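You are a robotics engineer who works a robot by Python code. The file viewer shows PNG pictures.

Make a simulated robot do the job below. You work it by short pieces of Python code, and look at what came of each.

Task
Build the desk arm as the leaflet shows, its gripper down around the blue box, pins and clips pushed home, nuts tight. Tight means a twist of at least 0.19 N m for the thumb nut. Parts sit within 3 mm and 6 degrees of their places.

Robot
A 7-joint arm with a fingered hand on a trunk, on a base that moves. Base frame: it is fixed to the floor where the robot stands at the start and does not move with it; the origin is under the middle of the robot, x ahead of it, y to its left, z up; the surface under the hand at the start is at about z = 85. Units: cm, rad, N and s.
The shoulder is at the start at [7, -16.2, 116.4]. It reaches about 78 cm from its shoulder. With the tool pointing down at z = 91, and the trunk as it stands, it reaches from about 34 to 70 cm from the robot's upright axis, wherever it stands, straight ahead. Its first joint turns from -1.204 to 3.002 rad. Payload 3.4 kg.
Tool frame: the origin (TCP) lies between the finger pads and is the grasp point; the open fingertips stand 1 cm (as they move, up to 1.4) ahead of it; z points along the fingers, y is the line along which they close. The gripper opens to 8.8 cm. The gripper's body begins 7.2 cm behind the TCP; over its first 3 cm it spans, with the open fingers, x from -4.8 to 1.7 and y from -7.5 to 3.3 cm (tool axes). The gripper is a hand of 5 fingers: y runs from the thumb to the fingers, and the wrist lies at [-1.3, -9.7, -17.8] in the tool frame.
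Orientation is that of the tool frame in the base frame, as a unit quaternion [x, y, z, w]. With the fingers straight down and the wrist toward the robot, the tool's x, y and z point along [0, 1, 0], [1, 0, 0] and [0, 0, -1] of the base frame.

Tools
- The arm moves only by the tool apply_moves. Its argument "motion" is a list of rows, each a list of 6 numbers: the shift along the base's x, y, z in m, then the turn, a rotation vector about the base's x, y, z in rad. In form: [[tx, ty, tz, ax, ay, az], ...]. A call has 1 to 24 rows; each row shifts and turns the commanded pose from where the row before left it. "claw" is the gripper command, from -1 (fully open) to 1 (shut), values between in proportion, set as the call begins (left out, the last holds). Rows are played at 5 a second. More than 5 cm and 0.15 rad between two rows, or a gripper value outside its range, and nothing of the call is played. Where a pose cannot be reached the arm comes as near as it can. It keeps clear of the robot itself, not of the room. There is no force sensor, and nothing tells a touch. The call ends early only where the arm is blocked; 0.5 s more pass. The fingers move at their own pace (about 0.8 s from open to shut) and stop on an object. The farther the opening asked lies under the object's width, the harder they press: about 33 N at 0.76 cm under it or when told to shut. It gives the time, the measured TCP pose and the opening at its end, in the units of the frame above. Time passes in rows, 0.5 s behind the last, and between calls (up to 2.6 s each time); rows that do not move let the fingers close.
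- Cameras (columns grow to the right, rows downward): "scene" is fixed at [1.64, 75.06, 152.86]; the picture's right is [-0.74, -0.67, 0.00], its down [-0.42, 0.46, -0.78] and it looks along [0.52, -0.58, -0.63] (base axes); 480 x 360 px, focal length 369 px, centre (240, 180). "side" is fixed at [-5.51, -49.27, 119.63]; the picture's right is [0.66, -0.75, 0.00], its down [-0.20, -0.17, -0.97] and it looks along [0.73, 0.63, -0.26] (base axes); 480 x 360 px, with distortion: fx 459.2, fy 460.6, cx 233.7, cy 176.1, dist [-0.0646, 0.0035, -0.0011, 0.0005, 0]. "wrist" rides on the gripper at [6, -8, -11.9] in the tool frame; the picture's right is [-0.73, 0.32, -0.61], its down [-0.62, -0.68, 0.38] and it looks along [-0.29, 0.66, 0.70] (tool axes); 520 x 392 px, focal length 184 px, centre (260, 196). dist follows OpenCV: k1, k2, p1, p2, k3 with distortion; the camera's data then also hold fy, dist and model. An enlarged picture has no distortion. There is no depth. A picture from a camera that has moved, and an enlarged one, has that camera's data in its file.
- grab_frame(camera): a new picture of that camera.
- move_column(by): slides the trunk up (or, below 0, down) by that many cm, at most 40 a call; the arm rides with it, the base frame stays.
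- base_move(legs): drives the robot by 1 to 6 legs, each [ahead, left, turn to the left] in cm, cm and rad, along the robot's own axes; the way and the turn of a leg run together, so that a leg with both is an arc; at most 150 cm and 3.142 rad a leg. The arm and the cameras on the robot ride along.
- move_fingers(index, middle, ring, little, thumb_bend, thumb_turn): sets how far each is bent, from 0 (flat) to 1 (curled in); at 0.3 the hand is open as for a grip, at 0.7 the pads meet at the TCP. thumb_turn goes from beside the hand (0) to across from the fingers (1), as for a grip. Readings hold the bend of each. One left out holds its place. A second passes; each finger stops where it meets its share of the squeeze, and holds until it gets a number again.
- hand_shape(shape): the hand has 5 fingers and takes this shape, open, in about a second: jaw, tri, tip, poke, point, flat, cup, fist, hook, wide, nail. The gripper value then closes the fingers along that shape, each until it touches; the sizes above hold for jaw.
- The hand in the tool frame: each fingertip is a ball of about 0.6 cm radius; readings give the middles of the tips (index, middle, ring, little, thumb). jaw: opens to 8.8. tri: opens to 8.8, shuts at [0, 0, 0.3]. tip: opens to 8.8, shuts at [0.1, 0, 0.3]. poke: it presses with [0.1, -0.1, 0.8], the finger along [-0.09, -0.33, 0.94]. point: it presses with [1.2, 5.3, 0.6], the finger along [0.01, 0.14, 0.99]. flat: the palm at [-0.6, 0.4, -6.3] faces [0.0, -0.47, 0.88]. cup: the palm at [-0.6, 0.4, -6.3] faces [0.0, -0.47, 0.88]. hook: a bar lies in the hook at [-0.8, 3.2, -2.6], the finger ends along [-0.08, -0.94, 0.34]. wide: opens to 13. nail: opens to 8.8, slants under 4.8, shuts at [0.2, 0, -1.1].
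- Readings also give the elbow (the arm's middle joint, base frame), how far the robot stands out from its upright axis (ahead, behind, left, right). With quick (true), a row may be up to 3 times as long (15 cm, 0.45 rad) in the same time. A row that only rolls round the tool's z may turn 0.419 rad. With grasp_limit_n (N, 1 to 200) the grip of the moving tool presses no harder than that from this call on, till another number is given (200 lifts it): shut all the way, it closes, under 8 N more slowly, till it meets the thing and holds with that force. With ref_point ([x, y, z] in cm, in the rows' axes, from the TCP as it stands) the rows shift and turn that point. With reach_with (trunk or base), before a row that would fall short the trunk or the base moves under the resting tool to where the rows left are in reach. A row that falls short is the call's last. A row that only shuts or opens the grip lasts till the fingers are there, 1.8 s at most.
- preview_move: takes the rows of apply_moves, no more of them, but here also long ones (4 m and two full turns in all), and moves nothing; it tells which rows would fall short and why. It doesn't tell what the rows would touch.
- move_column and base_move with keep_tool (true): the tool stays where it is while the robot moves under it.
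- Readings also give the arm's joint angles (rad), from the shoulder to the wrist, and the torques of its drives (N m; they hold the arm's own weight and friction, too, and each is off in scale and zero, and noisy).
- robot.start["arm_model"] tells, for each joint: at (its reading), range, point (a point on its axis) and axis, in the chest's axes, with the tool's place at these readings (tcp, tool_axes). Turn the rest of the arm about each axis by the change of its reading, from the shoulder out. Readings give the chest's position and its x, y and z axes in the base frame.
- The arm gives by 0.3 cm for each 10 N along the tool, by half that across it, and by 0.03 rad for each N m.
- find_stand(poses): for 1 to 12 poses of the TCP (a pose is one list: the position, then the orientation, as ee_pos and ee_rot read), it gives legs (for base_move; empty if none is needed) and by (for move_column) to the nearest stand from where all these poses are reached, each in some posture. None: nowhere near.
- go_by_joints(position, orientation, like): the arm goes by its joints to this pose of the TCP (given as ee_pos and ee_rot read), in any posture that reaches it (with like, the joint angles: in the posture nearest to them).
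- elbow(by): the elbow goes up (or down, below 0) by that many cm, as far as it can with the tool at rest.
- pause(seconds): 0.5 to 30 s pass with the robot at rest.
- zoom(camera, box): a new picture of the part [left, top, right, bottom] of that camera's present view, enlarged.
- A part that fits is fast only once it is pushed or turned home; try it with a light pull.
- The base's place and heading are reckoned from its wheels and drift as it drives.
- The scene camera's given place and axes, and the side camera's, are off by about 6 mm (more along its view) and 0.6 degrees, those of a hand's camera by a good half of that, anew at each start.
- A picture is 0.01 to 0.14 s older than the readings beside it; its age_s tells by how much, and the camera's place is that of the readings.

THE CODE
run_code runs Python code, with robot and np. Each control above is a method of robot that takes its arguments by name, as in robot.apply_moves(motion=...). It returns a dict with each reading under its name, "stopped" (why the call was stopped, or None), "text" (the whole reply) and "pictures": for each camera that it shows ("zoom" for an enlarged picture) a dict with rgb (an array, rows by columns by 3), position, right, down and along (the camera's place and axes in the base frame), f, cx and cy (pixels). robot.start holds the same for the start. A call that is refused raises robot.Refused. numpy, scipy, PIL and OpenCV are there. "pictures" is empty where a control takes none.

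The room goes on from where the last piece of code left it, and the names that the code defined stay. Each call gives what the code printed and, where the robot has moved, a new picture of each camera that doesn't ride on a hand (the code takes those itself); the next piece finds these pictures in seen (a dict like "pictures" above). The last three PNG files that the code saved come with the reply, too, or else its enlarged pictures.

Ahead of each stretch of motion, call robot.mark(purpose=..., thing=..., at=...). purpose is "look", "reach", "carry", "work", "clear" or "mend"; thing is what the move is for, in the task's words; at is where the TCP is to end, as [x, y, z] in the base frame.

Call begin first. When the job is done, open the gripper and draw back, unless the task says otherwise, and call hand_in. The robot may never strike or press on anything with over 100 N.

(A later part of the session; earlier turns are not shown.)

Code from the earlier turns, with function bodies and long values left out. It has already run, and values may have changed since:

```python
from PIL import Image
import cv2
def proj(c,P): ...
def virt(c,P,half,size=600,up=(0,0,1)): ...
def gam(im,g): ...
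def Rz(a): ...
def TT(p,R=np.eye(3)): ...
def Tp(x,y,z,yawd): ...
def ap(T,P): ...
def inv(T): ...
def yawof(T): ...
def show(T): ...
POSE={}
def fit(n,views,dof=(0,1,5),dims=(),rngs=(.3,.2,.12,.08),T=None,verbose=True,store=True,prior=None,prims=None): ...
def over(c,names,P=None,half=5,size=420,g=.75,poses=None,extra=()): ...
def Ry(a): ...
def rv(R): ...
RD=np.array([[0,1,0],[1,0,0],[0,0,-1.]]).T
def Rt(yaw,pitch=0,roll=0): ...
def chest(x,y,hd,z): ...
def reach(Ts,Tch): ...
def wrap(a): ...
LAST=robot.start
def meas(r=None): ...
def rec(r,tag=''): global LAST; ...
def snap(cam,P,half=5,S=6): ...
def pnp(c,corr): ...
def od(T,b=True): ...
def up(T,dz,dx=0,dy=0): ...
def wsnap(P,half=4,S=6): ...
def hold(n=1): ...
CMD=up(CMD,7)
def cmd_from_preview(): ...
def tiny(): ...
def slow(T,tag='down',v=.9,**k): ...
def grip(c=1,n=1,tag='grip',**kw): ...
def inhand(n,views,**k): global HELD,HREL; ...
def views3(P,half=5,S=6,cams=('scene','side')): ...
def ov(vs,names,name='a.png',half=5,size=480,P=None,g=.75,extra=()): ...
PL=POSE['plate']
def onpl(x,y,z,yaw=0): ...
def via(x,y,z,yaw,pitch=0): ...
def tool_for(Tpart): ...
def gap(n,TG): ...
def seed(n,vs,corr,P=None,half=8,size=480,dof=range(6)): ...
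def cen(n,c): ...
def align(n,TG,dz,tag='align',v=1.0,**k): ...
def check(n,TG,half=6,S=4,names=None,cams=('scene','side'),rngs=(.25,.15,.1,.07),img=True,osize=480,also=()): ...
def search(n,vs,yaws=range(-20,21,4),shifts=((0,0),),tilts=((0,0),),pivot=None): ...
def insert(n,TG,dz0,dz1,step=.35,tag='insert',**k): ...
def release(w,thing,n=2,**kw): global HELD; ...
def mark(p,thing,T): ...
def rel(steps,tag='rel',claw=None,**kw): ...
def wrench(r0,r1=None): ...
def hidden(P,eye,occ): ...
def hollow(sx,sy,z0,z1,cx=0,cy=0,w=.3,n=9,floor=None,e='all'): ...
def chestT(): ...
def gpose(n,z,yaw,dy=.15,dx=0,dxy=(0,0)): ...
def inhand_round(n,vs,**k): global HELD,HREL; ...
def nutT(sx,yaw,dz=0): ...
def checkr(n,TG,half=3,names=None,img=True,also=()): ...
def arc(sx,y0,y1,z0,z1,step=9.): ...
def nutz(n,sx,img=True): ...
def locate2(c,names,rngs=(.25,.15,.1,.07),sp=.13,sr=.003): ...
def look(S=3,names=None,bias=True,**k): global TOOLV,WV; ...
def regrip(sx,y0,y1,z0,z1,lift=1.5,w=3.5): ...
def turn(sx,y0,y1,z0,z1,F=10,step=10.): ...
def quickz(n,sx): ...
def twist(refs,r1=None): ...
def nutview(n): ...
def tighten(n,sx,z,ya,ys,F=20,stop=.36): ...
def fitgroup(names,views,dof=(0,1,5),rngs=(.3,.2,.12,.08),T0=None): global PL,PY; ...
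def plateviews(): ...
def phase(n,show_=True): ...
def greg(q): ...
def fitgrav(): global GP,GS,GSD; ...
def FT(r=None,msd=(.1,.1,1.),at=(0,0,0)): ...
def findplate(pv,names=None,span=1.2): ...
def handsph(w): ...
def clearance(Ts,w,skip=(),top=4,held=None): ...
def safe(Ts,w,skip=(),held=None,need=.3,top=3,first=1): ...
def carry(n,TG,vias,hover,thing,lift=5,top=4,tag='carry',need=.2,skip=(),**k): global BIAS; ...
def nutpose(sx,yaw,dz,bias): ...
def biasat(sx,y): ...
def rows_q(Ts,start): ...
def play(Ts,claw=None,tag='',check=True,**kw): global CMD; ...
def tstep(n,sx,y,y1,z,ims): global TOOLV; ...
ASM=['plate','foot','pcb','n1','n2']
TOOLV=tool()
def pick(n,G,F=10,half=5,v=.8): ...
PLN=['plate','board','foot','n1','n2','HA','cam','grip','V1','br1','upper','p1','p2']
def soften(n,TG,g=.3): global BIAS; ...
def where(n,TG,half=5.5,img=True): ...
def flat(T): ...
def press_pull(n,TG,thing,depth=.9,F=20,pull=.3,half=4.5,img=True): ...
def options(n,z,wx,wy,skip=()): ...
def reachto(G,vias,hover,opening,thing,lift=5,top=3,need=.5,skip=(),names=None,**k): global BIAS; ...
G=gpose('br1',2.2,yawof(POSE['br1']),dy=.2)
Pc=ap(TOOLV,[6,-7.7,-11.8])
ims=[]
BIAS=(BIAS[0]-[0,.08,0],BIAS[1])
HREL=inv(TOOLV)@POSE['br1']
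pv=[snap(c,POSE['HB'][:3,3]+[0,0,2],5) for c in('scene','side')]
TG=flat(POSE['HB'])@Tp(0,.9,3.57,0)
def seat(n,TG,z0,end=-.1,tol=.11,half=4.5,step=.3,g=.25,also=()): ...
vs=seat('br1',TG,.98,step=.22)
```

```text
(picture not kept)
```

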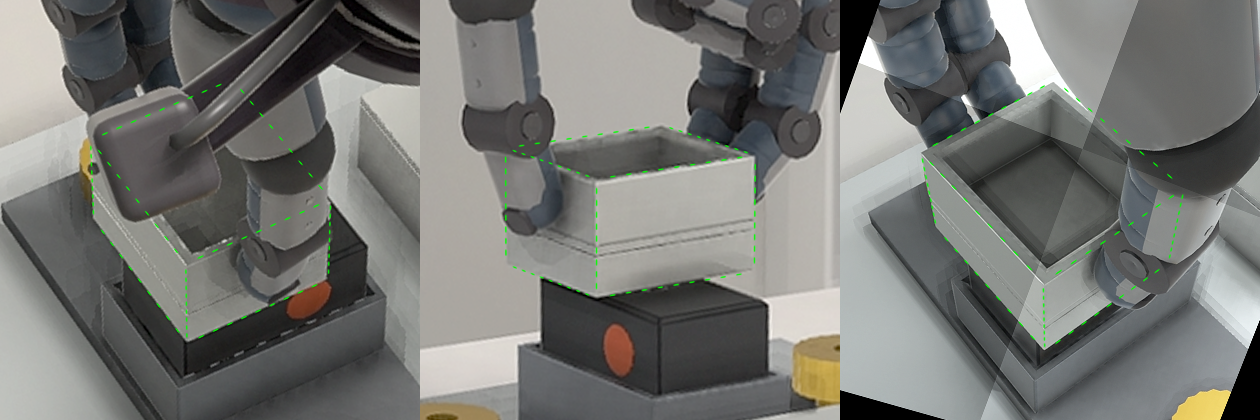

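```python
z0=POSE['HB'][2,3]
vs=press_pull('br1',TG,'white bracket',depth=.7,pull=.45)
T=fit('HB',vs,dof=range(6),rngs=(.3,.2,.1,.07),store=False);print('servo rose',T[2,3]-z0)
Image.fromarray(np.hstack([over(c,['br1','HB'],half=4.5,size=420,poses=[POSE['br1'],T]) for c in vs])).save('a.png')
```

```text
press[4] t=431.7 pos [50.06 52.83 92.65] ypr [ 6.9  1.3 -1. ] w 3.11 
   err [-0.04  0.17  0.58] [ 0.003 -0.004 -0.001] elbow [ 46.  30. 125.] q [ 1.67  0.   -2.19  1.49  1.08 -1.28  2.15]
locate: n 386 med 0.015 d [-0.01  0.07  0.03] [-0.     0.002 -0.001]
tool [50.48 51.97 92.54] [ 6.13  1.23 -0.97] 
br1 [50.26 51.98 90.56] yaw 5.4 up(0.003 0.010) {} n [68, 76, 40] med 0.012
   in hand [ 0.07 -0.26  1.98] tilt [ 0.025 -0.007]
   off target: xyz [-0.011  0.023  0.108] rot deg [-0.56  0.2   0.21]
   F [ 0.2 -1.  15.9] M [0.04 0.01 0.02] [[0.78, 2.16, 0.28], [-0.75, 2.28, 0.36], [0.13, -2.49, 0.18]]
pull[3] t=432.8 pos [50.09 52.9  92.98] ypr [ 7.   1.1 -1.2] w 3.18 
   err [-0.01  0.24 -0.24] [-0.002 -0.     0.001] elbow [ 46.  30. 125.] q [ 1.68  0.01 -2.18  1.51  1.09 -1.29  2.15]
locate: n 387 med 0.014 d [-0.04 -0.02  0.06] [ 0.001  0.002 -0.001]
tool [50.48 51.94 92.9 ] [ 6.24  0.95 -1.15] 
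br1 [50.22 51.93 90.77] yaw 4.8 up(0.018 0.000) {} n [69, 76, 39] med 0.016
   in hand [ 0.06 -0.3   2.12] tilt [ 0.035 -0.022]
   off target: xyz [-0.053 -0.025  0.323] rot deg [ 0.07  1.04 -0.32]
   F [-0.4  0.3 -0.8] M [-0.03 -0.05 -0.07] [[0.64, 2.27, 0.39], [-0.81, 2.14, 0.2], [0.12, -2.55, 0.22]]
rose by 0.215
HB [50.30 51.12 87.09] yaw 5.2 up(0.002 -0.027) {} n [27, 50, 6] med 0.010
servo rose 0.20628756891963462
at 433 s; pictures: scene, side, t.png, a.png
```

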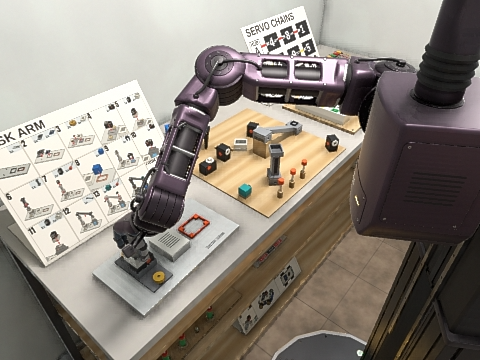

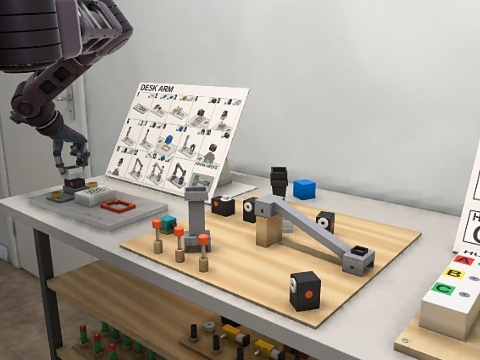

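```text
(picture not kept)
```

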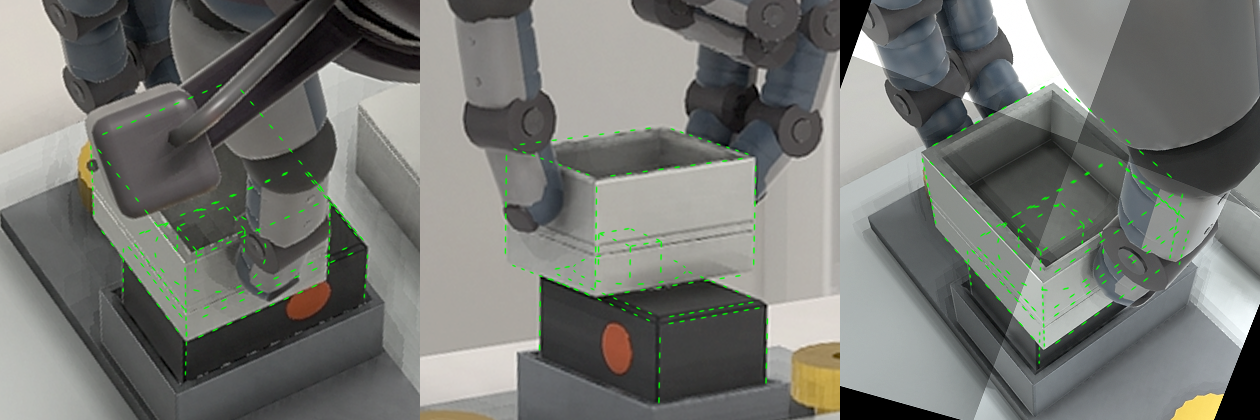

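```python
rel([(0,0,-.22),(0,0,-.2)],tag='set',check=False);release(5.3,'white bracket',n=1);ASM.append('br1');PLN=[n for n in PLN if n!='br1']+['br1']
POSE['br1']=up(TG,.11)
DB=(-.04,.14,-.17)
G=gpose('V3',4.05,yawof(POSE['V3'])+90,dy=.22)
reachto(G,[(57,34,103,15),(58,8,104,35),(47,-15,100,52)],3.0,4.3,'shoulder servo',lift=4,top=3,need=1.)
vs=views3(POSE['V3'][:3,3]+[0,0,2],4);fit('V3',vs)
pv=plateviews();fitgroup(['plate','foot','n1','n2','cover'],pv,rngs=(.2,.1,.07));fit('HB',pv,dof=range(6),rngs=(.15,.1,.07));fit('br1',pv,dof=range(6),rngs=(.15,.1,.07))
Image.fromarray(np.hstack([over(vs[2],'V3',half=5,size=400)]+[over(c,['br1','HB'],half=5,size=400) for c in pv])).save('a.png')
```

```text
set[2] t=433.7 pos [50.03 52.84 92.76] ypr [ 7.1  1.1 -1.2] w 3.28 
   err [-0.07  0.18 -0.04] [-0.002 -0.     0.002] elbow [ 47.  30. 125.] q [ 1.67  0.01 -2.18  1.5   1.09 -1.29  2.15]
open[1] t=435.0 pos [50.17 52.74 92.59] ypr [ 7.   1.1 -1.2] w 5.25 
   tips [[0.62, 3.24, 0.33], [-0.65, 3.24, 0.29], [-0.01, -3.4, 0.2]]
   clear [(2.05, 'V3', 19, [0.0, -2.8, 0.2]), (4.89, 'br1', 0, [0.7, 2.8, 0.3]), (6.31, 'board', 19, [0.7, 2.8, 0.3])]
reach[22] t=440.3 pos [ 45.29 -17.66  92.59] ypr [55.4  0.1 -0.4] w 4.27 
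   err [ 0.13  0.28 -0.22] [-0.002 -0.008  0.001] elbow [ 16. -19. 118.] q [ 1.78  2.43 -1.99  1.62  2.05 -1.09 -1.39]
locate: n 1226 med 0.024 d [-0.15 -0.14  0.09] [ 0.     0.003 -0.002]
tool [ 44.72 -18.67  92.54] [54.63  0.03 -0.28] bias [-0.02  0.14 -0.13] [-0.002 -0.004 -0.002]
to go [-0.02  0.   -3.04]
V3 [44.57 -18.84 85.45] yaw -35.5 up(0.000 0.000) {} n [139, 134, 127] med 0.013
group moved [-0.002  0.002 -0.   ] n 1022 med 0.012 plate [50.85 43.03 86.33] yaw 4.2 up(0.000 0.000)
HB [50.26 51.05 86.88] yaw 5.3 up(0.002 0.000) {} n [28, 47] med 0.007
br1 [50.18 51.94 90.54] yaw 4.6 up(0.015 0.011) {} n [81, 81] med 0.019
at 440 s; pictures: scene, side, a.png
```

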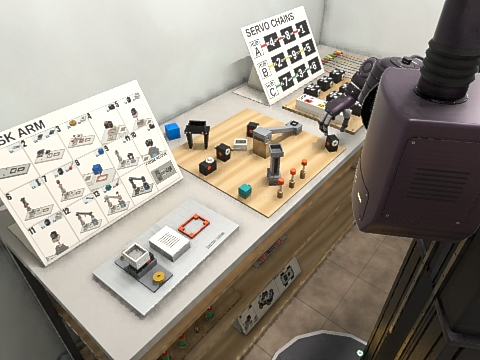

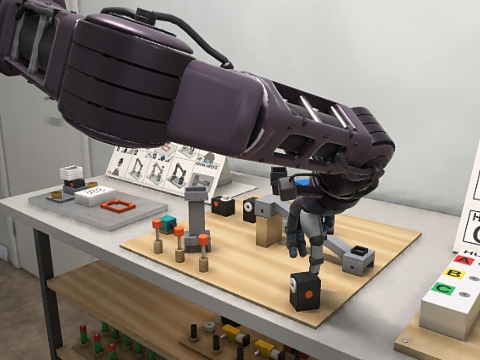

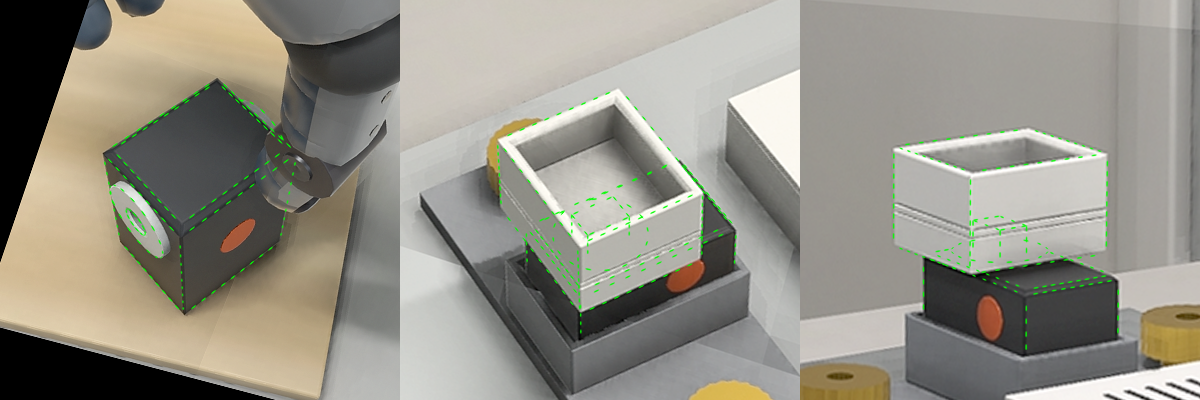

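```python
POSE['br1']=flat(POSE['br1']);fit('br1',pv,dof=(0,1,2,5),rngs=(.12,.08,.06))
G=gpose('V3',4.05,yawof(POSE['V3'])+90,dy=.22)
vs=pick('V3',G,10,4,v=.7)
TG=flat(POSE['br1'])@Tp(0,0,1.0,0)
DB=(-.04,.25,-.15)
carry('V3',TG,[(49,-12,105,62),(57,10,106,75),(54,36,104,90)],2.0,'shoulder servo',top=3,w=.145,v=4.6)
vs=check('V3',TG,4.5,6,names=PLN,also=['br1'],osize=420)
```

```text
br1 [50.19 51.97 90.56] yaw 4.8 up(0.000 0.000) {} n [81, 81] med 0.021
down[6] t=441.8 pos [ 44.77 -17.47  89.72] ypr [55.4  0.3  0.2] w 4.27 
   err [-0.36  0.46 -0.05] [ 0.004 -0.004  0.003] elbow [ 17. -19. 116.] q [ 1.85  2.42 -2.08  1.56  2.04 -1.07 -1.44]
grip[1] t=443.1 pos [ 45.03 -17.65  89.53] ypr [55.4  0.3  0.2] w 2.57 
   tips [[0.72, 1.7, 0.38], [-0.73, 1.68, 0.31], [0.08, -1.99, 0.19]]
locate: n 1084 med 0.025 d [-0.12 -0.09  0.04] [ 0.     0.003 -0.002]
tool [ 44.5  -18.61  89.44] [54.64  0.21  0.33] bias [-0.22  0.2  -0.2 ] [ 0.004 -0.001  0.   ]
V3 [44.49 -18.90 85.48] yaw -35.3 up(0.009 -0.005) {} n [133, 119, 79] med 0.016
   in hand [-0.19 -0.26  3.96] tilt [ 0.005 -0.004]
hover [49.97 52.19 97.52] [94.8  0.3 -0.2]
   clear [(0.75, 'br1', 21, [1.2, -1.6, 3.8]), (2.71, 'HB', 21, [-0.5, 1.1, 3.8]), (4.31, 'board', 0, [-1.9, 0.9, 3.8])]
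   clear [(5.41, 'br1', 14, [1.2, 1.1, 3.8]), (5.84, 'upper', 4, [1.5, 0.9, 3.8]), (7.61, 'HB', 14, [1.2, 1.1, 3.8])]
carry[23] t=448.9 pos [49.51 53.07 97.53] ypr [95.5  0.1 -0.5] w 2.29 
   err [-0.07  0.2  -0.27] [-0.002 -0.004  0.001] elbow [ 51.  17. 118.] q [ 1.39  0.45 -1.57  1.55  1.38 -0.84  0.03]
locate: n 433 med 0.014 d [0.01 0.09 0.04] [ 0.001  0.001 -0.002]
tool [49.96 52.23 97.44] [94.71  0.16 -0.43] bias [-0.06  0.29 -0.23] [-0.001 -0.003 -0.001]
V3 [50.22 52.09 93.52] yaw 5.6 up(0.005 -0.005) {} n [142, 121, 74] med 0.017
   in hand [-0.22 -0.17  3.92] tilt [-0.002 -0.012]
   off target: xyz [0.037 0.118 1.96 ] rot deg [0.3  0.23 0.85]
   tips [[0.82, 1.66, 0.28], [-0.74, 1.73, 0.31], [0.0, -1.91, 0.23]]
at 449 s; pictures: scene, side, a.png
```

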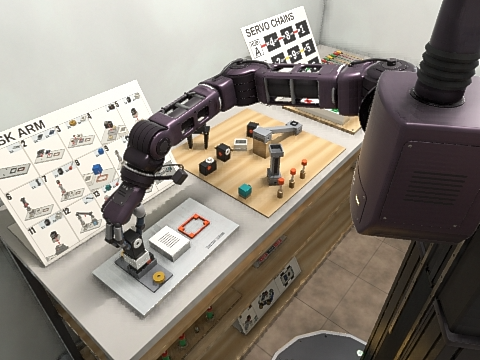

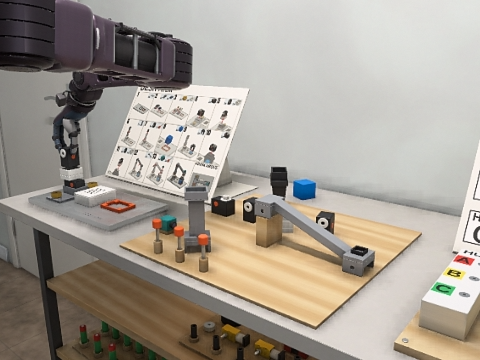

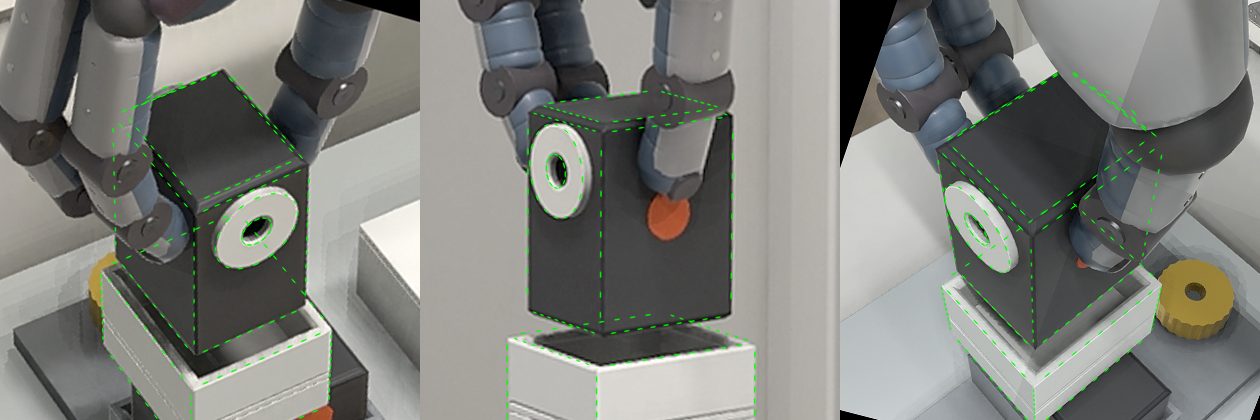

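```python
soften('V3',TG,.3);insert('V3',TG,1.75,-.1,step=.3);print(FT());vs=check('V3',TG,4.5,6,names=PLN,osize=420)
```

```text
insert[8] t=450.8 pos [49.59 53.04 95.72] ypr [94.7 -0.3 -0.6] w 2.30 
   err [ 0.04  0.23 -0.02] [-0.003 -0.001  0.002] elbow [ 51.  18. 117.] q [ 1.36  0.45 -1.59  1.54  1.34 -0.82  0.04]
F [0.1 0.3 0.6] M [-0.04  0.    0.02]
locate: n 407 med 0.014 d [-0.01  0.05 -0.03] [ 0.     0.001 -0.003]
tool [50.01 52.16 95.55] [93.84 -0.23 -0.52] bias [ 0.03  0.28 -0.05] [-0.003 -0.    -0.001]
V3 [50.28 51.94 91.62] yaw 5.0 up(0.001 0.023) {} n [119, 91, 53] med 0.018
   in hand [-0.21 -0.22  3.94] tilt [ 0.019 -0.011]
   off target: xyz [ 0.079 -0.032  0.056] rot deg [-1.3   0.15  0.25]
   tips [[0.79, 1.65, 0.38], [-0.74, 1.73, 0.31], [0.0, -1.91, 0.23]]
at 451 s; pictures: scene, side, a.png
```

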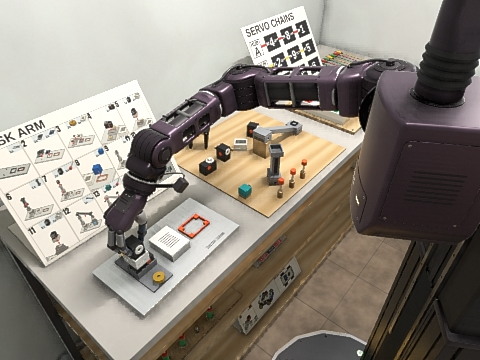

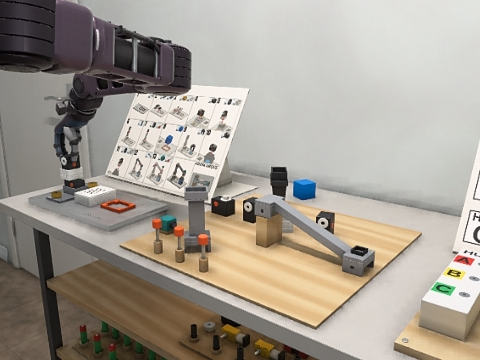

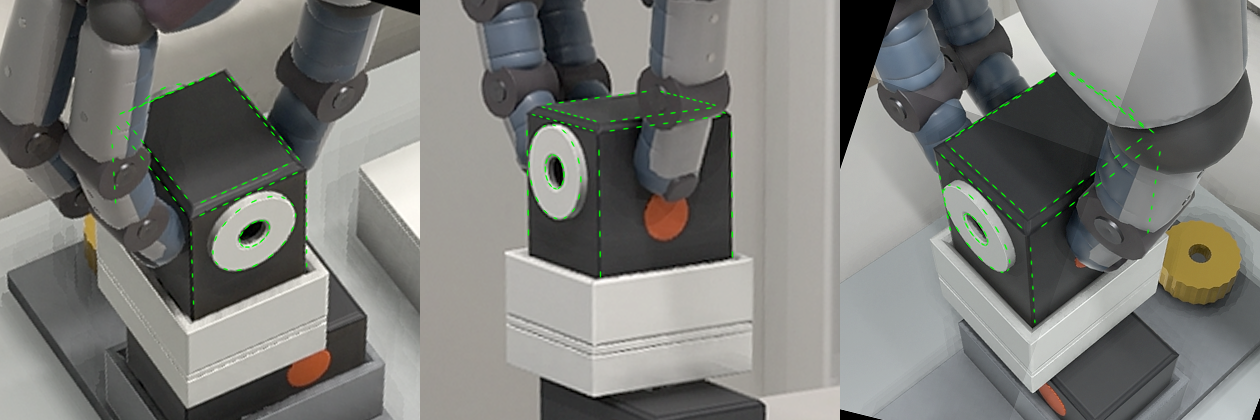

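```python
z0=POSE['br1'][2,3]
vs=press_pull('V3',TG,'shoulder servo',depth=1.0,pull=.25,img=False)
T=fit('br1',vs,dof=range(6),rngs=(.3,.2,.1,.07),store=False);print('bracket rose',T[2,3]-z0)
Image.fromarray(np.hstack([over(c,['V3','br1'],half=4.5,size=420,poses=[POSE['V3'],T]) for c in vs])).save('a.png')
```

```text
press[5] t=452.0 pos [49.42 53.05 95.44] ypr [94.7  0.2 -0.8] w 2.15 
   err [-0.13  0.24  0.7 ] [ 0.005 -0.005  0.002] elbow [ 51.  18. 117.] q [ 1.35  0.44 -1.58  1.53  1.33 -0.81  0.04]
locate: n 400 med 0.017 d [ 0.08  0.02 -0.01] [ 0.001  0.001 -0.003]
tool [49.93 52.15 95.3 ] [93.83  0.24 -0.78] 
V3 [50.25 51.99 91.60] yaw 5.1 up(-0.004 0.008) {} n [117, 93, 51] med 0.019
   in hand [-0.26 -0.19  3.71] tilt [ 0.012 -0.011]
   off target: xyz [0.059 0.016 0.035] rot deg [-0.47 -0.16  0.31]
   F [ 1.7 -1.7 14.1] M [-0.02 -0.01  0.  ] [[0.74, 1.62, 0.34], [-0.79, 1.54, 0.21], [0.0, -1.91, 0.23]]
pull[3] t=453.1 pos [49.51 53.08 95.88] ypr [94.7 -0.1 -0.6] w 2.15 
   err [-0.04  0.27 -0.11] [-0.001 -0.001  0.002] elbow [ 51.  18. 117.] q [ 1.36  0.45 -1.58  1.54  1.34 -0.83  0.05]
locate: n 412 med 0.016 d [-0.06  0.01 -0.04] [-0.001  0.    -0.003]
tool [49.89 52.17 95.71] [93.86 -0.17 -0.55] 
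V3 [50.25 51.95 91.83] yaw 5.1 up(-0.023 0.024) {} n [119, 95, 55] med 0.017
   in hand [-0.31 -0.23  3.88] tilt [0.023 0.012]
   off target: xyz [ 0.051 -0.019  0.27 ] rot deg [-1.51 -1.2   0.28]
   F [ 0.3 -0.  -0.9] M [ 0.06 -0.   -0.01] [[0.74, 1.62, 0.34], [-0.68, 1.67, 0.26], [0.0, -1.91, 0.23]]
rose by 0.235
br1 [50.22 51.98 90.59] yaw 4.2 up(-0.006 -0.008) {} n [65, 65, 57] med 0.012
bracket rose 0.025366748705934583
at 453 s; pictures: scene, side, t.png, a.png
```

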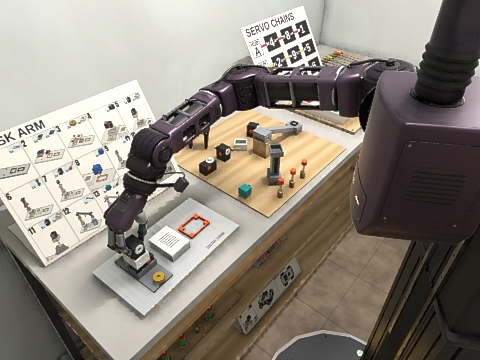

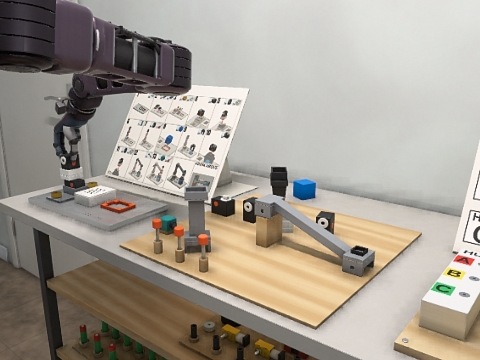

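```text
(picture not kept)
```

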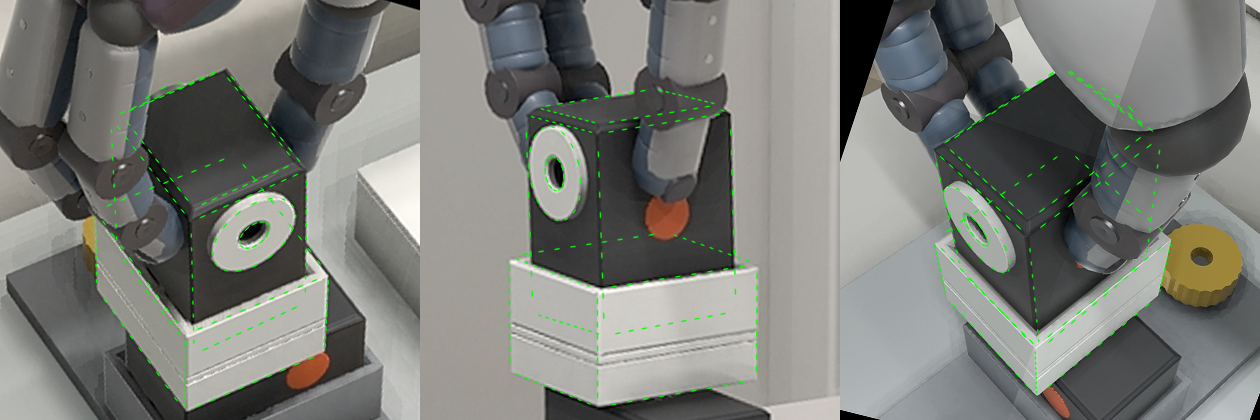

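```python
rel([(0.05,0,-.2),(0,0,-.12)],tag='set',check=False);release(4.1,'shoulder servo',n=1);ASM.append('V3');PLN.append('V3');POSE['V3']=up(TG,.04)
def Rh(yaw,roll,pitch=0):
    "tool z horizontal along yaw; roll 0: fingers up, thumb down; roll>0 turns about +z of the tool"
    return Rz(np.radians(yaw))@Ry(np.radians(-90+pitch))@RD@Rz(np.radians(roll))
zs=91.6+3.48;H1=ap(PL,[-2.35,9.02,0]);H1[2]=zs;H2=H1+[0,0,12.3];H3=ap(PL,[-2.35,-9.02,0]);H3[2]=zs+12.3-5.63
def table(st):
    Tc=chest(*st);o=[]
    f=lambda Ts:reach([od(T,False) for T in Ts],Tc)
    ys=np.array([-43.3,46.7,136.7]);o.append('upper %s'%ys[f([gpose('upper',11.2,y) for y in ys])])
    ys=np.array([4.2,94.2]);o.append('put %s'%ys[f([TT(np.r_[ap(PL,[0,9,0])[:2],105],Rt(y)) for y in ys])]);o.append('Vput %s'%ys[f([TT(np.r_[ap(PL,[0,9,0])[:2],110],Rt(y)) for y in ys])])
    for n in('V1','V2'): ys=np.round(wrap(yawof(POSE[n])+np.array([0,90,-90])));o.append('%s %s'%(n,ys[f([gpose(n,4.1,y) for y in ys])]))
    ys=np.arange(-150,181,30);o.append('p3 %s'%ys[f([TT(POSE['p3'][:3,3],Rt(y)) for y in ys])])
    rs=np.arange(-150,181,30)
    for nm,H in(('H1',H1),('H2',H2),('H3',H3)): o.append('%s %s'%(nm,rs[f([TT(H-[6.5,0,0],Rh(4.2,r)) for r in rs])&f([TT(H-[1.5,0,0],Rh(4.2,r)) for r in rs])]))
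    print(st,' | '.join(o))
for st in [(7,20.3,33.3,123.3),(7,20.3,33.3,131),(7,20.3,33.3,138),(0,20.3,33.3,123.3),(-3,30,20,123.3),(-5,40,0,123.3),(-8,35,20,123.3),(-10,50,0,123.3)]: table(st)
print(Rh(0,0),Rh(0,90));tiny()
```

```text
set[2] t=453.7 pos [49.53 53.06 95.63] ypr [94.7 -0.1 -0.6] w 2.17 
   err [-0.07  0.25 -0.04] [-0.001 -0.001  0.002] elbow [ 51.  18. 117.] q [ 1.35  0.44 -1.58  1.54  1.34 -0.82  0.04]
open[1] t=455.0 pos [49.5  52.95 95.65] ypr [94.7 -0.1 -0.6] w 4.08 
   tips [[0.82, 2.7, 0.22], [-0.75, 2.65, 0.32], [0.03, -2.74, 0.19]]
(7, 20.3, 33.3, 123.3) upper [136.7] | put [ 4.2 94.2] | Vput [ 4.2 94.2] | V1 [  2.  92. -88.] | V2 [ 16. -74.] | p3 [-150   60   90  120  150  180] | H1 [-120  -90  -60  -30] | H2 [-90 -60 -30] | H3 [-60 -30   0  30]
(7, 20.3, 33.3, 131) upper [ 46.7 136.7] | put [ 4.2 94.2] | Vput [ 4.2 94.2] | V1 [  2.  92. -88.] | V2 [ 16. -74.] | p3 [-150    0   30   60   90  120  150  180] | H1 [-120  -90  -60] | H2 [-120  -90  -60  -30] | H3 [-120  -90  -60  -30    0]
(7, 20.3, 33.3, 138) upper [ 46.7 136.7] | put [ 4.2 94.2] | Vput [ 4.2 94.2] | V1 [  2. -88.] | V2 [ 16. -74.] | p3 [-150 -120  -60  -30    0   30   60   90  120  150  180] | H1 [-150 -120  -90  -60] | H2 [-120  -90  -60  -30] | H3 [-150 -120  -90  -60  -30]
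(0, 20.3, 33.3, 123.3) upper [-43.3  46.7] | put [ 4.2 94.2] | Vput [ 4.2 94.2] | V1 [  2. -88.] | V2 [ 16. -74.] | p3 [-60  30  60  90 120 150 180] | H1 [-120  -90  -60  -30] | H2 [-150 -120  -90  -60  -30    0] | H3 [-60 -30   0  30]
(-3, 30, 20, 123.3) upper [46.7] | put [ 4.2 94.2] | Vput [ 4.2 94.2] | V1 [2.] | V2 [] | p3 [-90 -60 -30   0  30  60  90] | H1 [-120  -90  -60  -30    0] | H2 [-150  -90  -60  -30    0] | H3 [-90 -60 -30   0  30  60  90]
(-5, 40, 0, 123.3) upper [-43.3  46.7] | put [ 4.2 94.2] | Vput [ 4.2 94.2] | V1 [] | V2 [] | p3 [-120  -90  -60  -30    0   30   60] | H1 [-150 -120  -90  -60  -30    0] | H2 [-150 -120  -90  -60  -30    0   30  180] | H3 [-150 -120  -90  -60  -30    0   30   60   90  120]
(-8, 35, 20, 123.3) upper [-43.3  46.7] | put [ 4.2 94.2] | Vput [ 4.2 94.2] | V1 [] | V2 [] | p3 [-90 -60 -30   0  30  60  90] | H1 [-120  -90  -60  -30    0] | H2 [-150 -120  -90  -60  -30    0   30  180] | H3 [-120  -90  -60  -30    0   30   60   90  120]
(-10, 50, 0, 123.3) upper [-43.3] | put [ 4.2 94.2] | Vput [ 4.2 94.2] | V1 [] | V2 [] | p3 [-90 -60 -30   0] | H1 [-150 -120  -90  -60  -30    0   30  180] | H2 [-150 -120  -90  -60  -30    0   30   60  150  180] | H3 [-150 -120  -90  -60  -30    0   30   60   90  120  150  180]
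[[ 0.  0.  1.]
 [ 1.  0.  0.]
 [ 0.  1. -0.]] [[ 0.  0.  1.]
 [ 0. -1.  0.]
 [ 1.  0. -0.]]
at 455 s; pictures: scene, side, t.png
```

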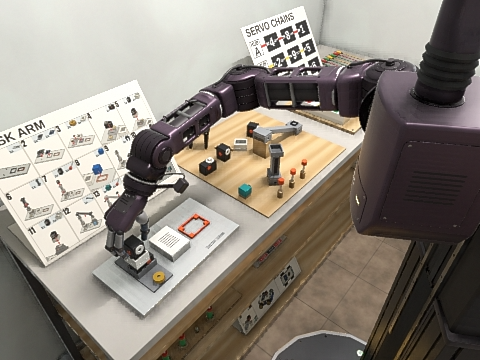

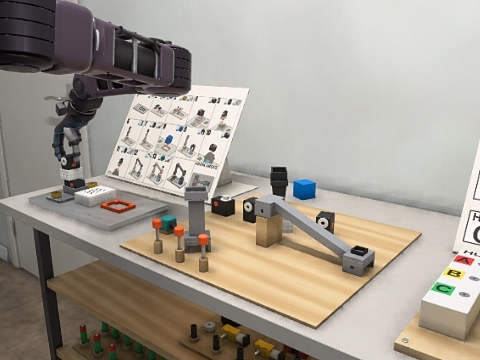

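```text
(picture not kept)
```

```python
def column(by):
    global CMD
    z0=LAST['trunk travel left (down, up)'][1];r=rec(robot.move_column(by=by),'col');CMD=up(CMD,by);print(r['chest position'],np.round(meas()[:3,3]-CMD[:3,3],2))
G=gpose('upper',11.17,yawof(POSE['upper'])+90,dy=.24)
robot.mark(purpose='clear',thing='shoulder servo',at=list(map(float,up(CMD,9)[:3,3])));column(9)
DB=(-.04,.2,-.15)
reachto(G,[(54,34,106,80),(52,14,105,55)],2.8,4.9,'upper arm',lift=0,top=3,need=1.)
vs=views3(POSE['upper'][:3,3]+[0,0,6],7);fit('upper',vs)
pv=plateviews();fit('V3',pv,dof=range(6),rngs=(.15,.1,.07));fit('br1',pv,dof=range(6),rngs=(.15,.1,.07))
Image.fromarray(np.hstack([over(vs[2],'upper',half=7,size=400)]+[over(c,['V3','br1'],half=5,size=400) for c in pv])).save('a.png')
```

```text
col t=456.7 pos [ 49.46  52.98 104.53] ypr [94.7 -0.1 -0.6] w 4.08 
[7.23, 20.55, 132.35] [-0.14  0.17 -0.14]
   clear [(1.98, 'upper', 12, [0.0, -3.1, 0.2]), (7.62, 'p2', 12, [0.0, -3.1, 0.2]), (8.54, 'p3', 12, [0.0, -3.1, 0.2])]
reach[15] t=460.8 pos [49.05  7.53 99.4 ] ypr [47.5  0.1  0.1] w 4.78 
   err [ 0.28  0.18 -0.31] [0.003 0.001 0.002] elbow [ 33. -18. 133.] q [ 1.28  1.88 -2.05  2.31  0.56 -0.4   0.74]
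locate: n 1291 med 0.018 d [-0.16 -0.06  0.06] [-0.     0.    -0.002]
tool [48.77  6.55 99.32] [46.75  0.03  0.15] bias [ 0.11  0.12 -0.25] [ 0.002  0.001 -0.   ]
to go [-0.15  0.08 -2.7 ]
upper [48.45 6.45 85.45] yaw -43.2 up(0.000 0.000) {} n [163, 139, 145] med 0.012
V3 [50.22 51.94 91.60] yaw 4.9 up(-0.001 0.009) {} n [121, 101] med 0.017
br1 [50.22 51.98 90.58] yaw 4.2 up(0.001 -0.001) {} n [66, 66] med 0.012
at 461 s; pictures: scene, side, a.png
```

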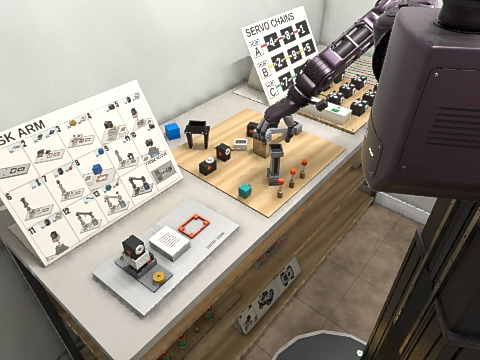

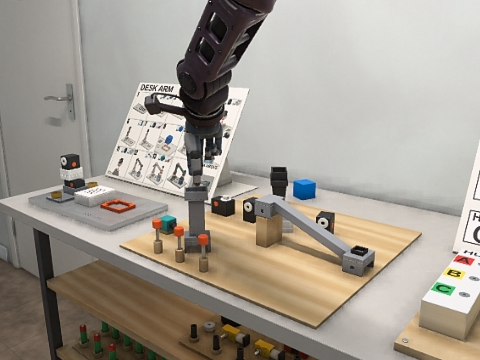

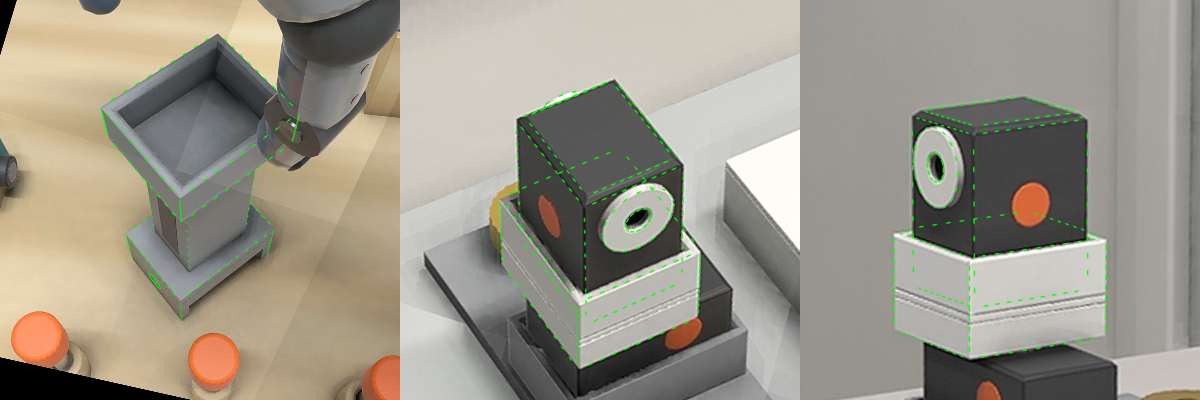

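```python
BIAS=(BIAS[0]-[.04,0,0],BIAS[1])
slow(G,v=.7);grip(1,grasp_limit_n=10);look();vs=views3(POSE['upper'][:3,3]+[0,0,6],7);inhand('upper',vs)
def overV(n,dz=2.17):
    T=flat(POSE[n]);T[:3,3]=ap(POSE[n],[0,0,3.48])+[0,0,dz-3.48];return T
TG=overV('V3');print(show(TG))
carry('upper',TG,[(52,14,109,52),(53,38,112.5,82)],3.1,'upper arm',lift=8,top=2.5)
def check(n,TG,half=6,S=6,names=None,cams=('scene','side'),rngs=(.25,.15,.1,.07),img=True,osize=480,also=()):
    look(names=names);P=cen(n,WV);vs=views3(P,half,S,cams);inhand(n,vs,rngs=rngs);d=gap(n,TG)
    print('   tips',[LAST['fingertips'][i] for i in(0,1,4)])
    ov(vs,[n]+list(also),half=half,size=osize) if img else tiny();return vs
PLN=[n for n in PLN if n!='upper']
vs=check('upper',TG,8,6,names=PLN,osize=480)
```

```text
down[5] t=462.0 pos [48.59  7.77 96.68] ypr [47.7  0.2 -0.4] w 4.78 
   err [-0.07  0.34 -0.33] [-0.001 -0.006  0.004] elbow [ 33. -18. 132.] q [ 1.41  1.83 -2.26  2.27  0.34 -0.39  0.9 ]
grip[1] t=463.3 pos [48.6   7.79 96.67] ypr [47.4  0.1 -0.5] w 3.13 
   tips [[0.69, 2.0, 0.29], [-0.66, 2.03, 0.36], [0.01, -2.34, 0.16]]
locate: n 1108 med 0.016 d [ 0.05 -0.13  0.12] [ 0.002  0.003 -0.   ]
tool [48.54  6.74 96.65] [46.74  0.03 -0.3 ] bias [-0.01  0.23 -0.22] [-0.001 -0.003 -0.   ]
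upper [48.47 6.50 85.43] yaw -43.3 up(0.004 -0.002) {} n [163, 138, 123] med 0.010
   in hand [-0.06 -0.23 11.22] tilt [ 0.002 -0.009]
[50.22 51.97 93.77] yaw 4.9 up(0.000 0.000)
hover [ 50.04  52.16 108.09] [94.9  0.1 -0.5]
   clear [(1.35, 'V3', 15, [2.3, 1.5, 10.9]), (2.09, 'p2', 0, [2.3, -2.0, 10.3]), (2.91, 'h2', 0, [2.3, -2.0, 10.9])]
   clear [(4.97, 'V3', 8, [2.3, 1.5, 10.9]), (7.69, 'br1', 8, [2.3, 1.5, 10.9]), (8.22, 'p1', 0, [2.3, -2.0, 10.9])]
carry[17] t=468.1 pos [ 49.82  53.25 108.18] ypr [95.5  0.3 -0.8] w 2.83 
   err [ 0.17  0.35 -0.2 ] [ 0.004 -0.004 -0.001] elbow [ 51.  17. 126.] q [ 1.32  0.45 -1.43  1.56  1.33 -0.95  0.01]
locate: n 535 med 0.020 d [-0.05 -0.07  0.09] [ 0.002  0.002 -0.001]
tool [ 50.2   52.24 108.14] [94.74  0.41 -0.69] bias [ 0.12  0.28 -0.11] [ 0.005 -0.002 -0.003]
upper [50.55 52.07 96.85] yaw 5.7 up(-0.009 0.003) {} n [167, 168, 123] med 0.015
   in hand [-0.19 -0.28 11.29] tilt [ 0.011 -0.003]
   off target: xyz [0.331 0.075 3.081] rot deg [-0.24 -0.5   0.8 ]
   tips [[0.73, 1.87, 0.26], [-0.78, 1.99, 0.29], [-0.08, -2.26, 0.3]]
at 468 s; pictures: scene, side, a.png
```

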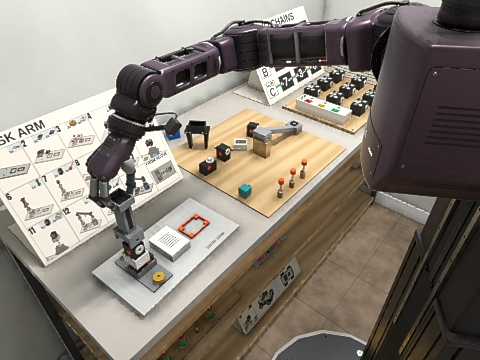

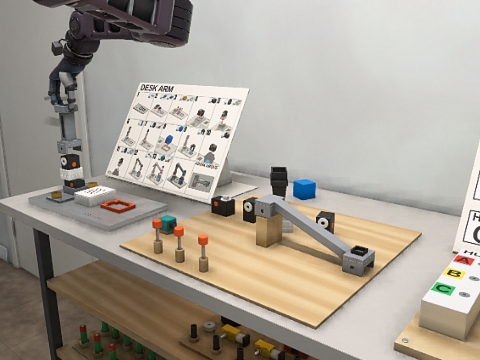

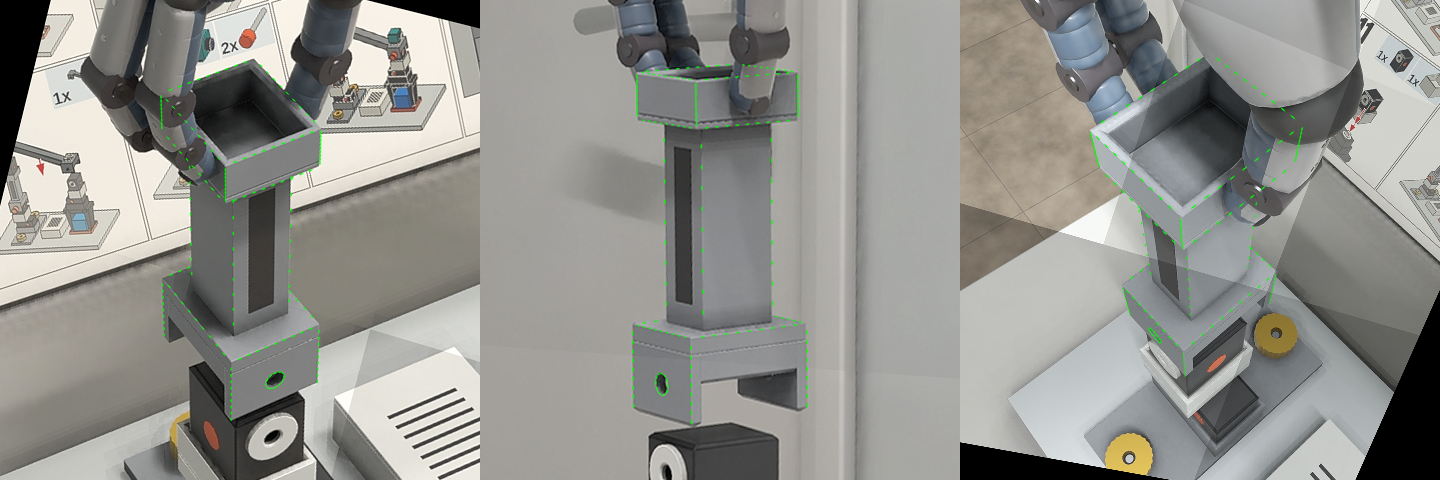

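```python
vs=seat('upper',TG,2.6,end=-.1,tol=.11,half=8,step=.3)
```

```text
align[2] t=468.7 pos [ 49.62  52.88 107.66] ypr [94.9 -0.  -0.3] w 2.82 
   err [ 0.11  0.09 -0.24] [-0.006 -0.005  0.003] elbow [ 51.  17. 126.] q [ 1.31  0.45 -1.43  1.56  1.32 -0.95  0.02]
locate: n 430 med 0.037 d [0.03 0.09 0.17] [-0.002  0.002  0.   ]
tool [ 50.08  52.04 107.7 ] [94.25 -0.1  -0.19] bias [ 0.14  0.18 -0.07] [-0.007 -0.003  0.003]
upper [50.24 51.82 96.39] yaw 6.0 up(0.003 0.012) {} n [164, 168, 119] med 0.018
   in hand [-0.1  -0.21 11.31] tilt [ 0.01  -0.007]
   off target: xyz [ 0.006 -0.152  2.622] rot deg [-0.66  0.23  1.06]
   tips [[0.73, 1.87, 0.26], [-0.74, 2.0, 0.29], [-0.12, -2.32, 0.35]]
align[1] t=469.3 pos [ 49.46  53.06 107.63] ypr [93.7  1.2 -0.4] w 2.82 
   err [-0.    0.29 -0.25] [ 0.004 -0.001 -0.   ] elbow [ 51.  17. 125.] q [ 1.3   0.46 -1.43  1.59  1.29 -0.93  0.06]
locate: n 488 med 0.018 d [ 0.05 -0.14  0.06] [0.001 0.002 0.003]
tool [ 49.94  51.99 107.56] [93.16  1.29 -0.25] bias [ 0.05  0.15 -0.19] [0.005 0.001 0.003]
upper [50.08 51.99 96.29] yaw 4.7 up(0.006 -0.005) {} n [164, 168, 123] med 0.018
   in hand [-0.08 -0.26 11.27] tilt [ 0.017 -0.01 ]
   off target: xyz [-0.144  0.036  2.52 ] rot deg [ 0.33  0.3  -0.2 ]
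   tips [[0.73, 1.87, 0.26], [-0.74, 2.0, 0.29], [-0.12, -2.32, 0.35]]
at 469 s; pictures: scene, side, t.png, a.png
```

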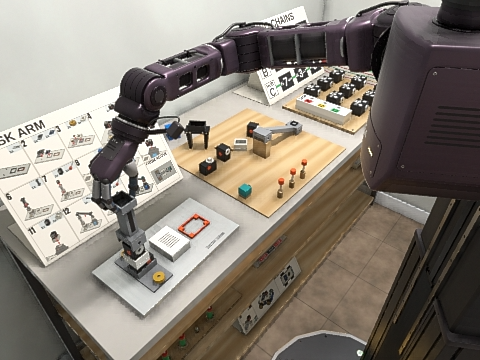

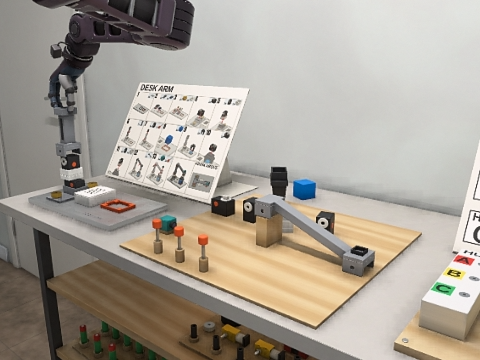

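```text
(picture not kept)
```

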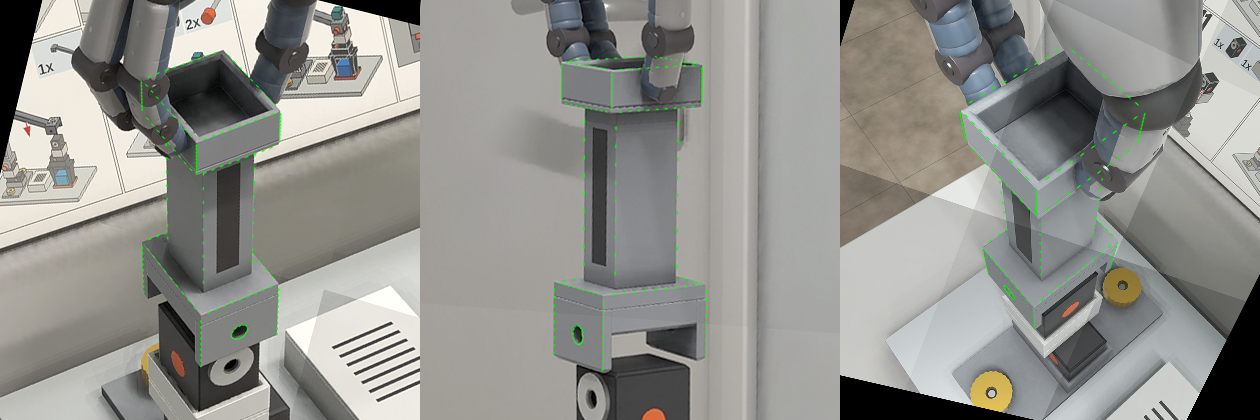

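```python
rel([(.12,-.03,0),(0,0,-.2),(0,0,-.25),(0,0,-.25),(0,0,-.3)],tag='insert');print(FT())
vs=check('upper',TG,8,6,names=PLN,img=False);T=fit('V3',vs,dof=range(6),rngs=(.2,.1,.07),store=False)
d=inv(TG)@POSE['upper']
if d[2,3]<1.7 and abs(d[:2,3]).max()<.16:
    rel([(-d[0,3]*.7,-d[1,3]*.7,-.2)]+[(0,0,-(d[2,3]-.2+.2)/5)]*5,tag='insert');print(FT());vs=check('upper',TG,8,6,names=PLN)
```

```text
insert[5] t=470.6 pos [ 49.62  53.01 106.69] ypr [93.7  1.2 -0.4] w 2.82 
   err [ 0.04  0.26 -0.19] [ 0.004 -0.001 -0.   ] elbow [ 51.  17. 125.] q [ 1.31  0.46 -1.46  1.58  1.29 -0.9   0.06]
F [ 0.3  1.  -1.5] M [ 0.   -0.03 -0.11]
locate: n 481 med 0.018 d [-0.04 -0.02  0.02] [ 0.004  0.003 -0.002]
tool [ 50.01  52.06 106.57] [92.85  1.5  -0.21] bias [-0.    0.24 -0.17] [ 0.009  0.002 -0.003]
upper [50.21 52.09 95.28] yaw 1.7 up(-0.005 -0.014) {} n [158, 171, 124] med 0.017
   in hand [-0.16 -0.27 11.29] tilt [0.013 0.002]
   off target: xyz [-0.004  0.125  1.514] rot deg [ 0.76 -0.34 -3.17]
   tips [[0.73, 1.87, 0.26], [-0.68, 1.95, 0.33], [0.16, -2.31, 0.24]]
V3 [50.22 51.91 91.61] yaw 5.3 up(-0.007 0.022) {} n [16, 28, 7] med 0.007
insert[6] t=472.1 pos [ 49.55  52.99 105.21] ypr [93.7  1.2 -0.5] w 2.75 
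   err [-0.04  0.33  0.04] [ 0.005 -0.003 -0.   ] elbow [ 51.  17. 125.] q [ 1.28  0.46 -1.47  1.57  1.27 -0.87  0.05]
F [ 0.1 -1.1  3.5] M [ 0.02 -0.03 -0.01]
locate: n 440 med 0.017 d [-0.02 -0.07 -0.05] [ 0.004  0.005 -0.001]
tool [ 49.96  51.99 105.03] [92.91  1.47 -0.22] bias [-0.06  0.26 -0.  ] [ 0.008  0.002 -0.002]
upper [50.19 51.97 93.75] yaw 3.1 up(-0.003 -0.011) {} n [161, 168, 123] med 0.014
   in hand [-0.18 -0.32 11.28] tilt [ 0.015 -0.001]
   off target: xyz [-0.033  0.    -0.02 ] rot deg [ 0.6  -0.2  -1.79]
   tips [[0.73, 1.87, 0.26], [-0.77, 1.99, 0.19], [-0.07, -2.25, 0.31]]
at 472 s; pictures: scene, side, t.png, a.png
```

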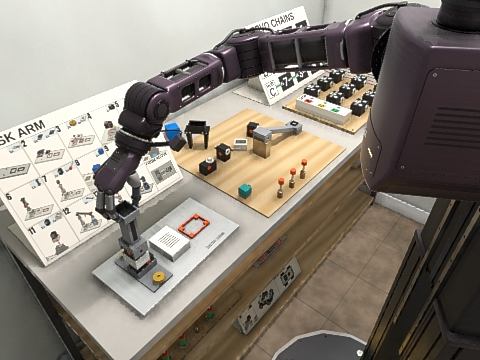

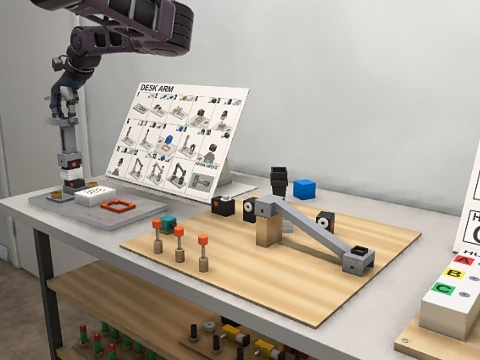

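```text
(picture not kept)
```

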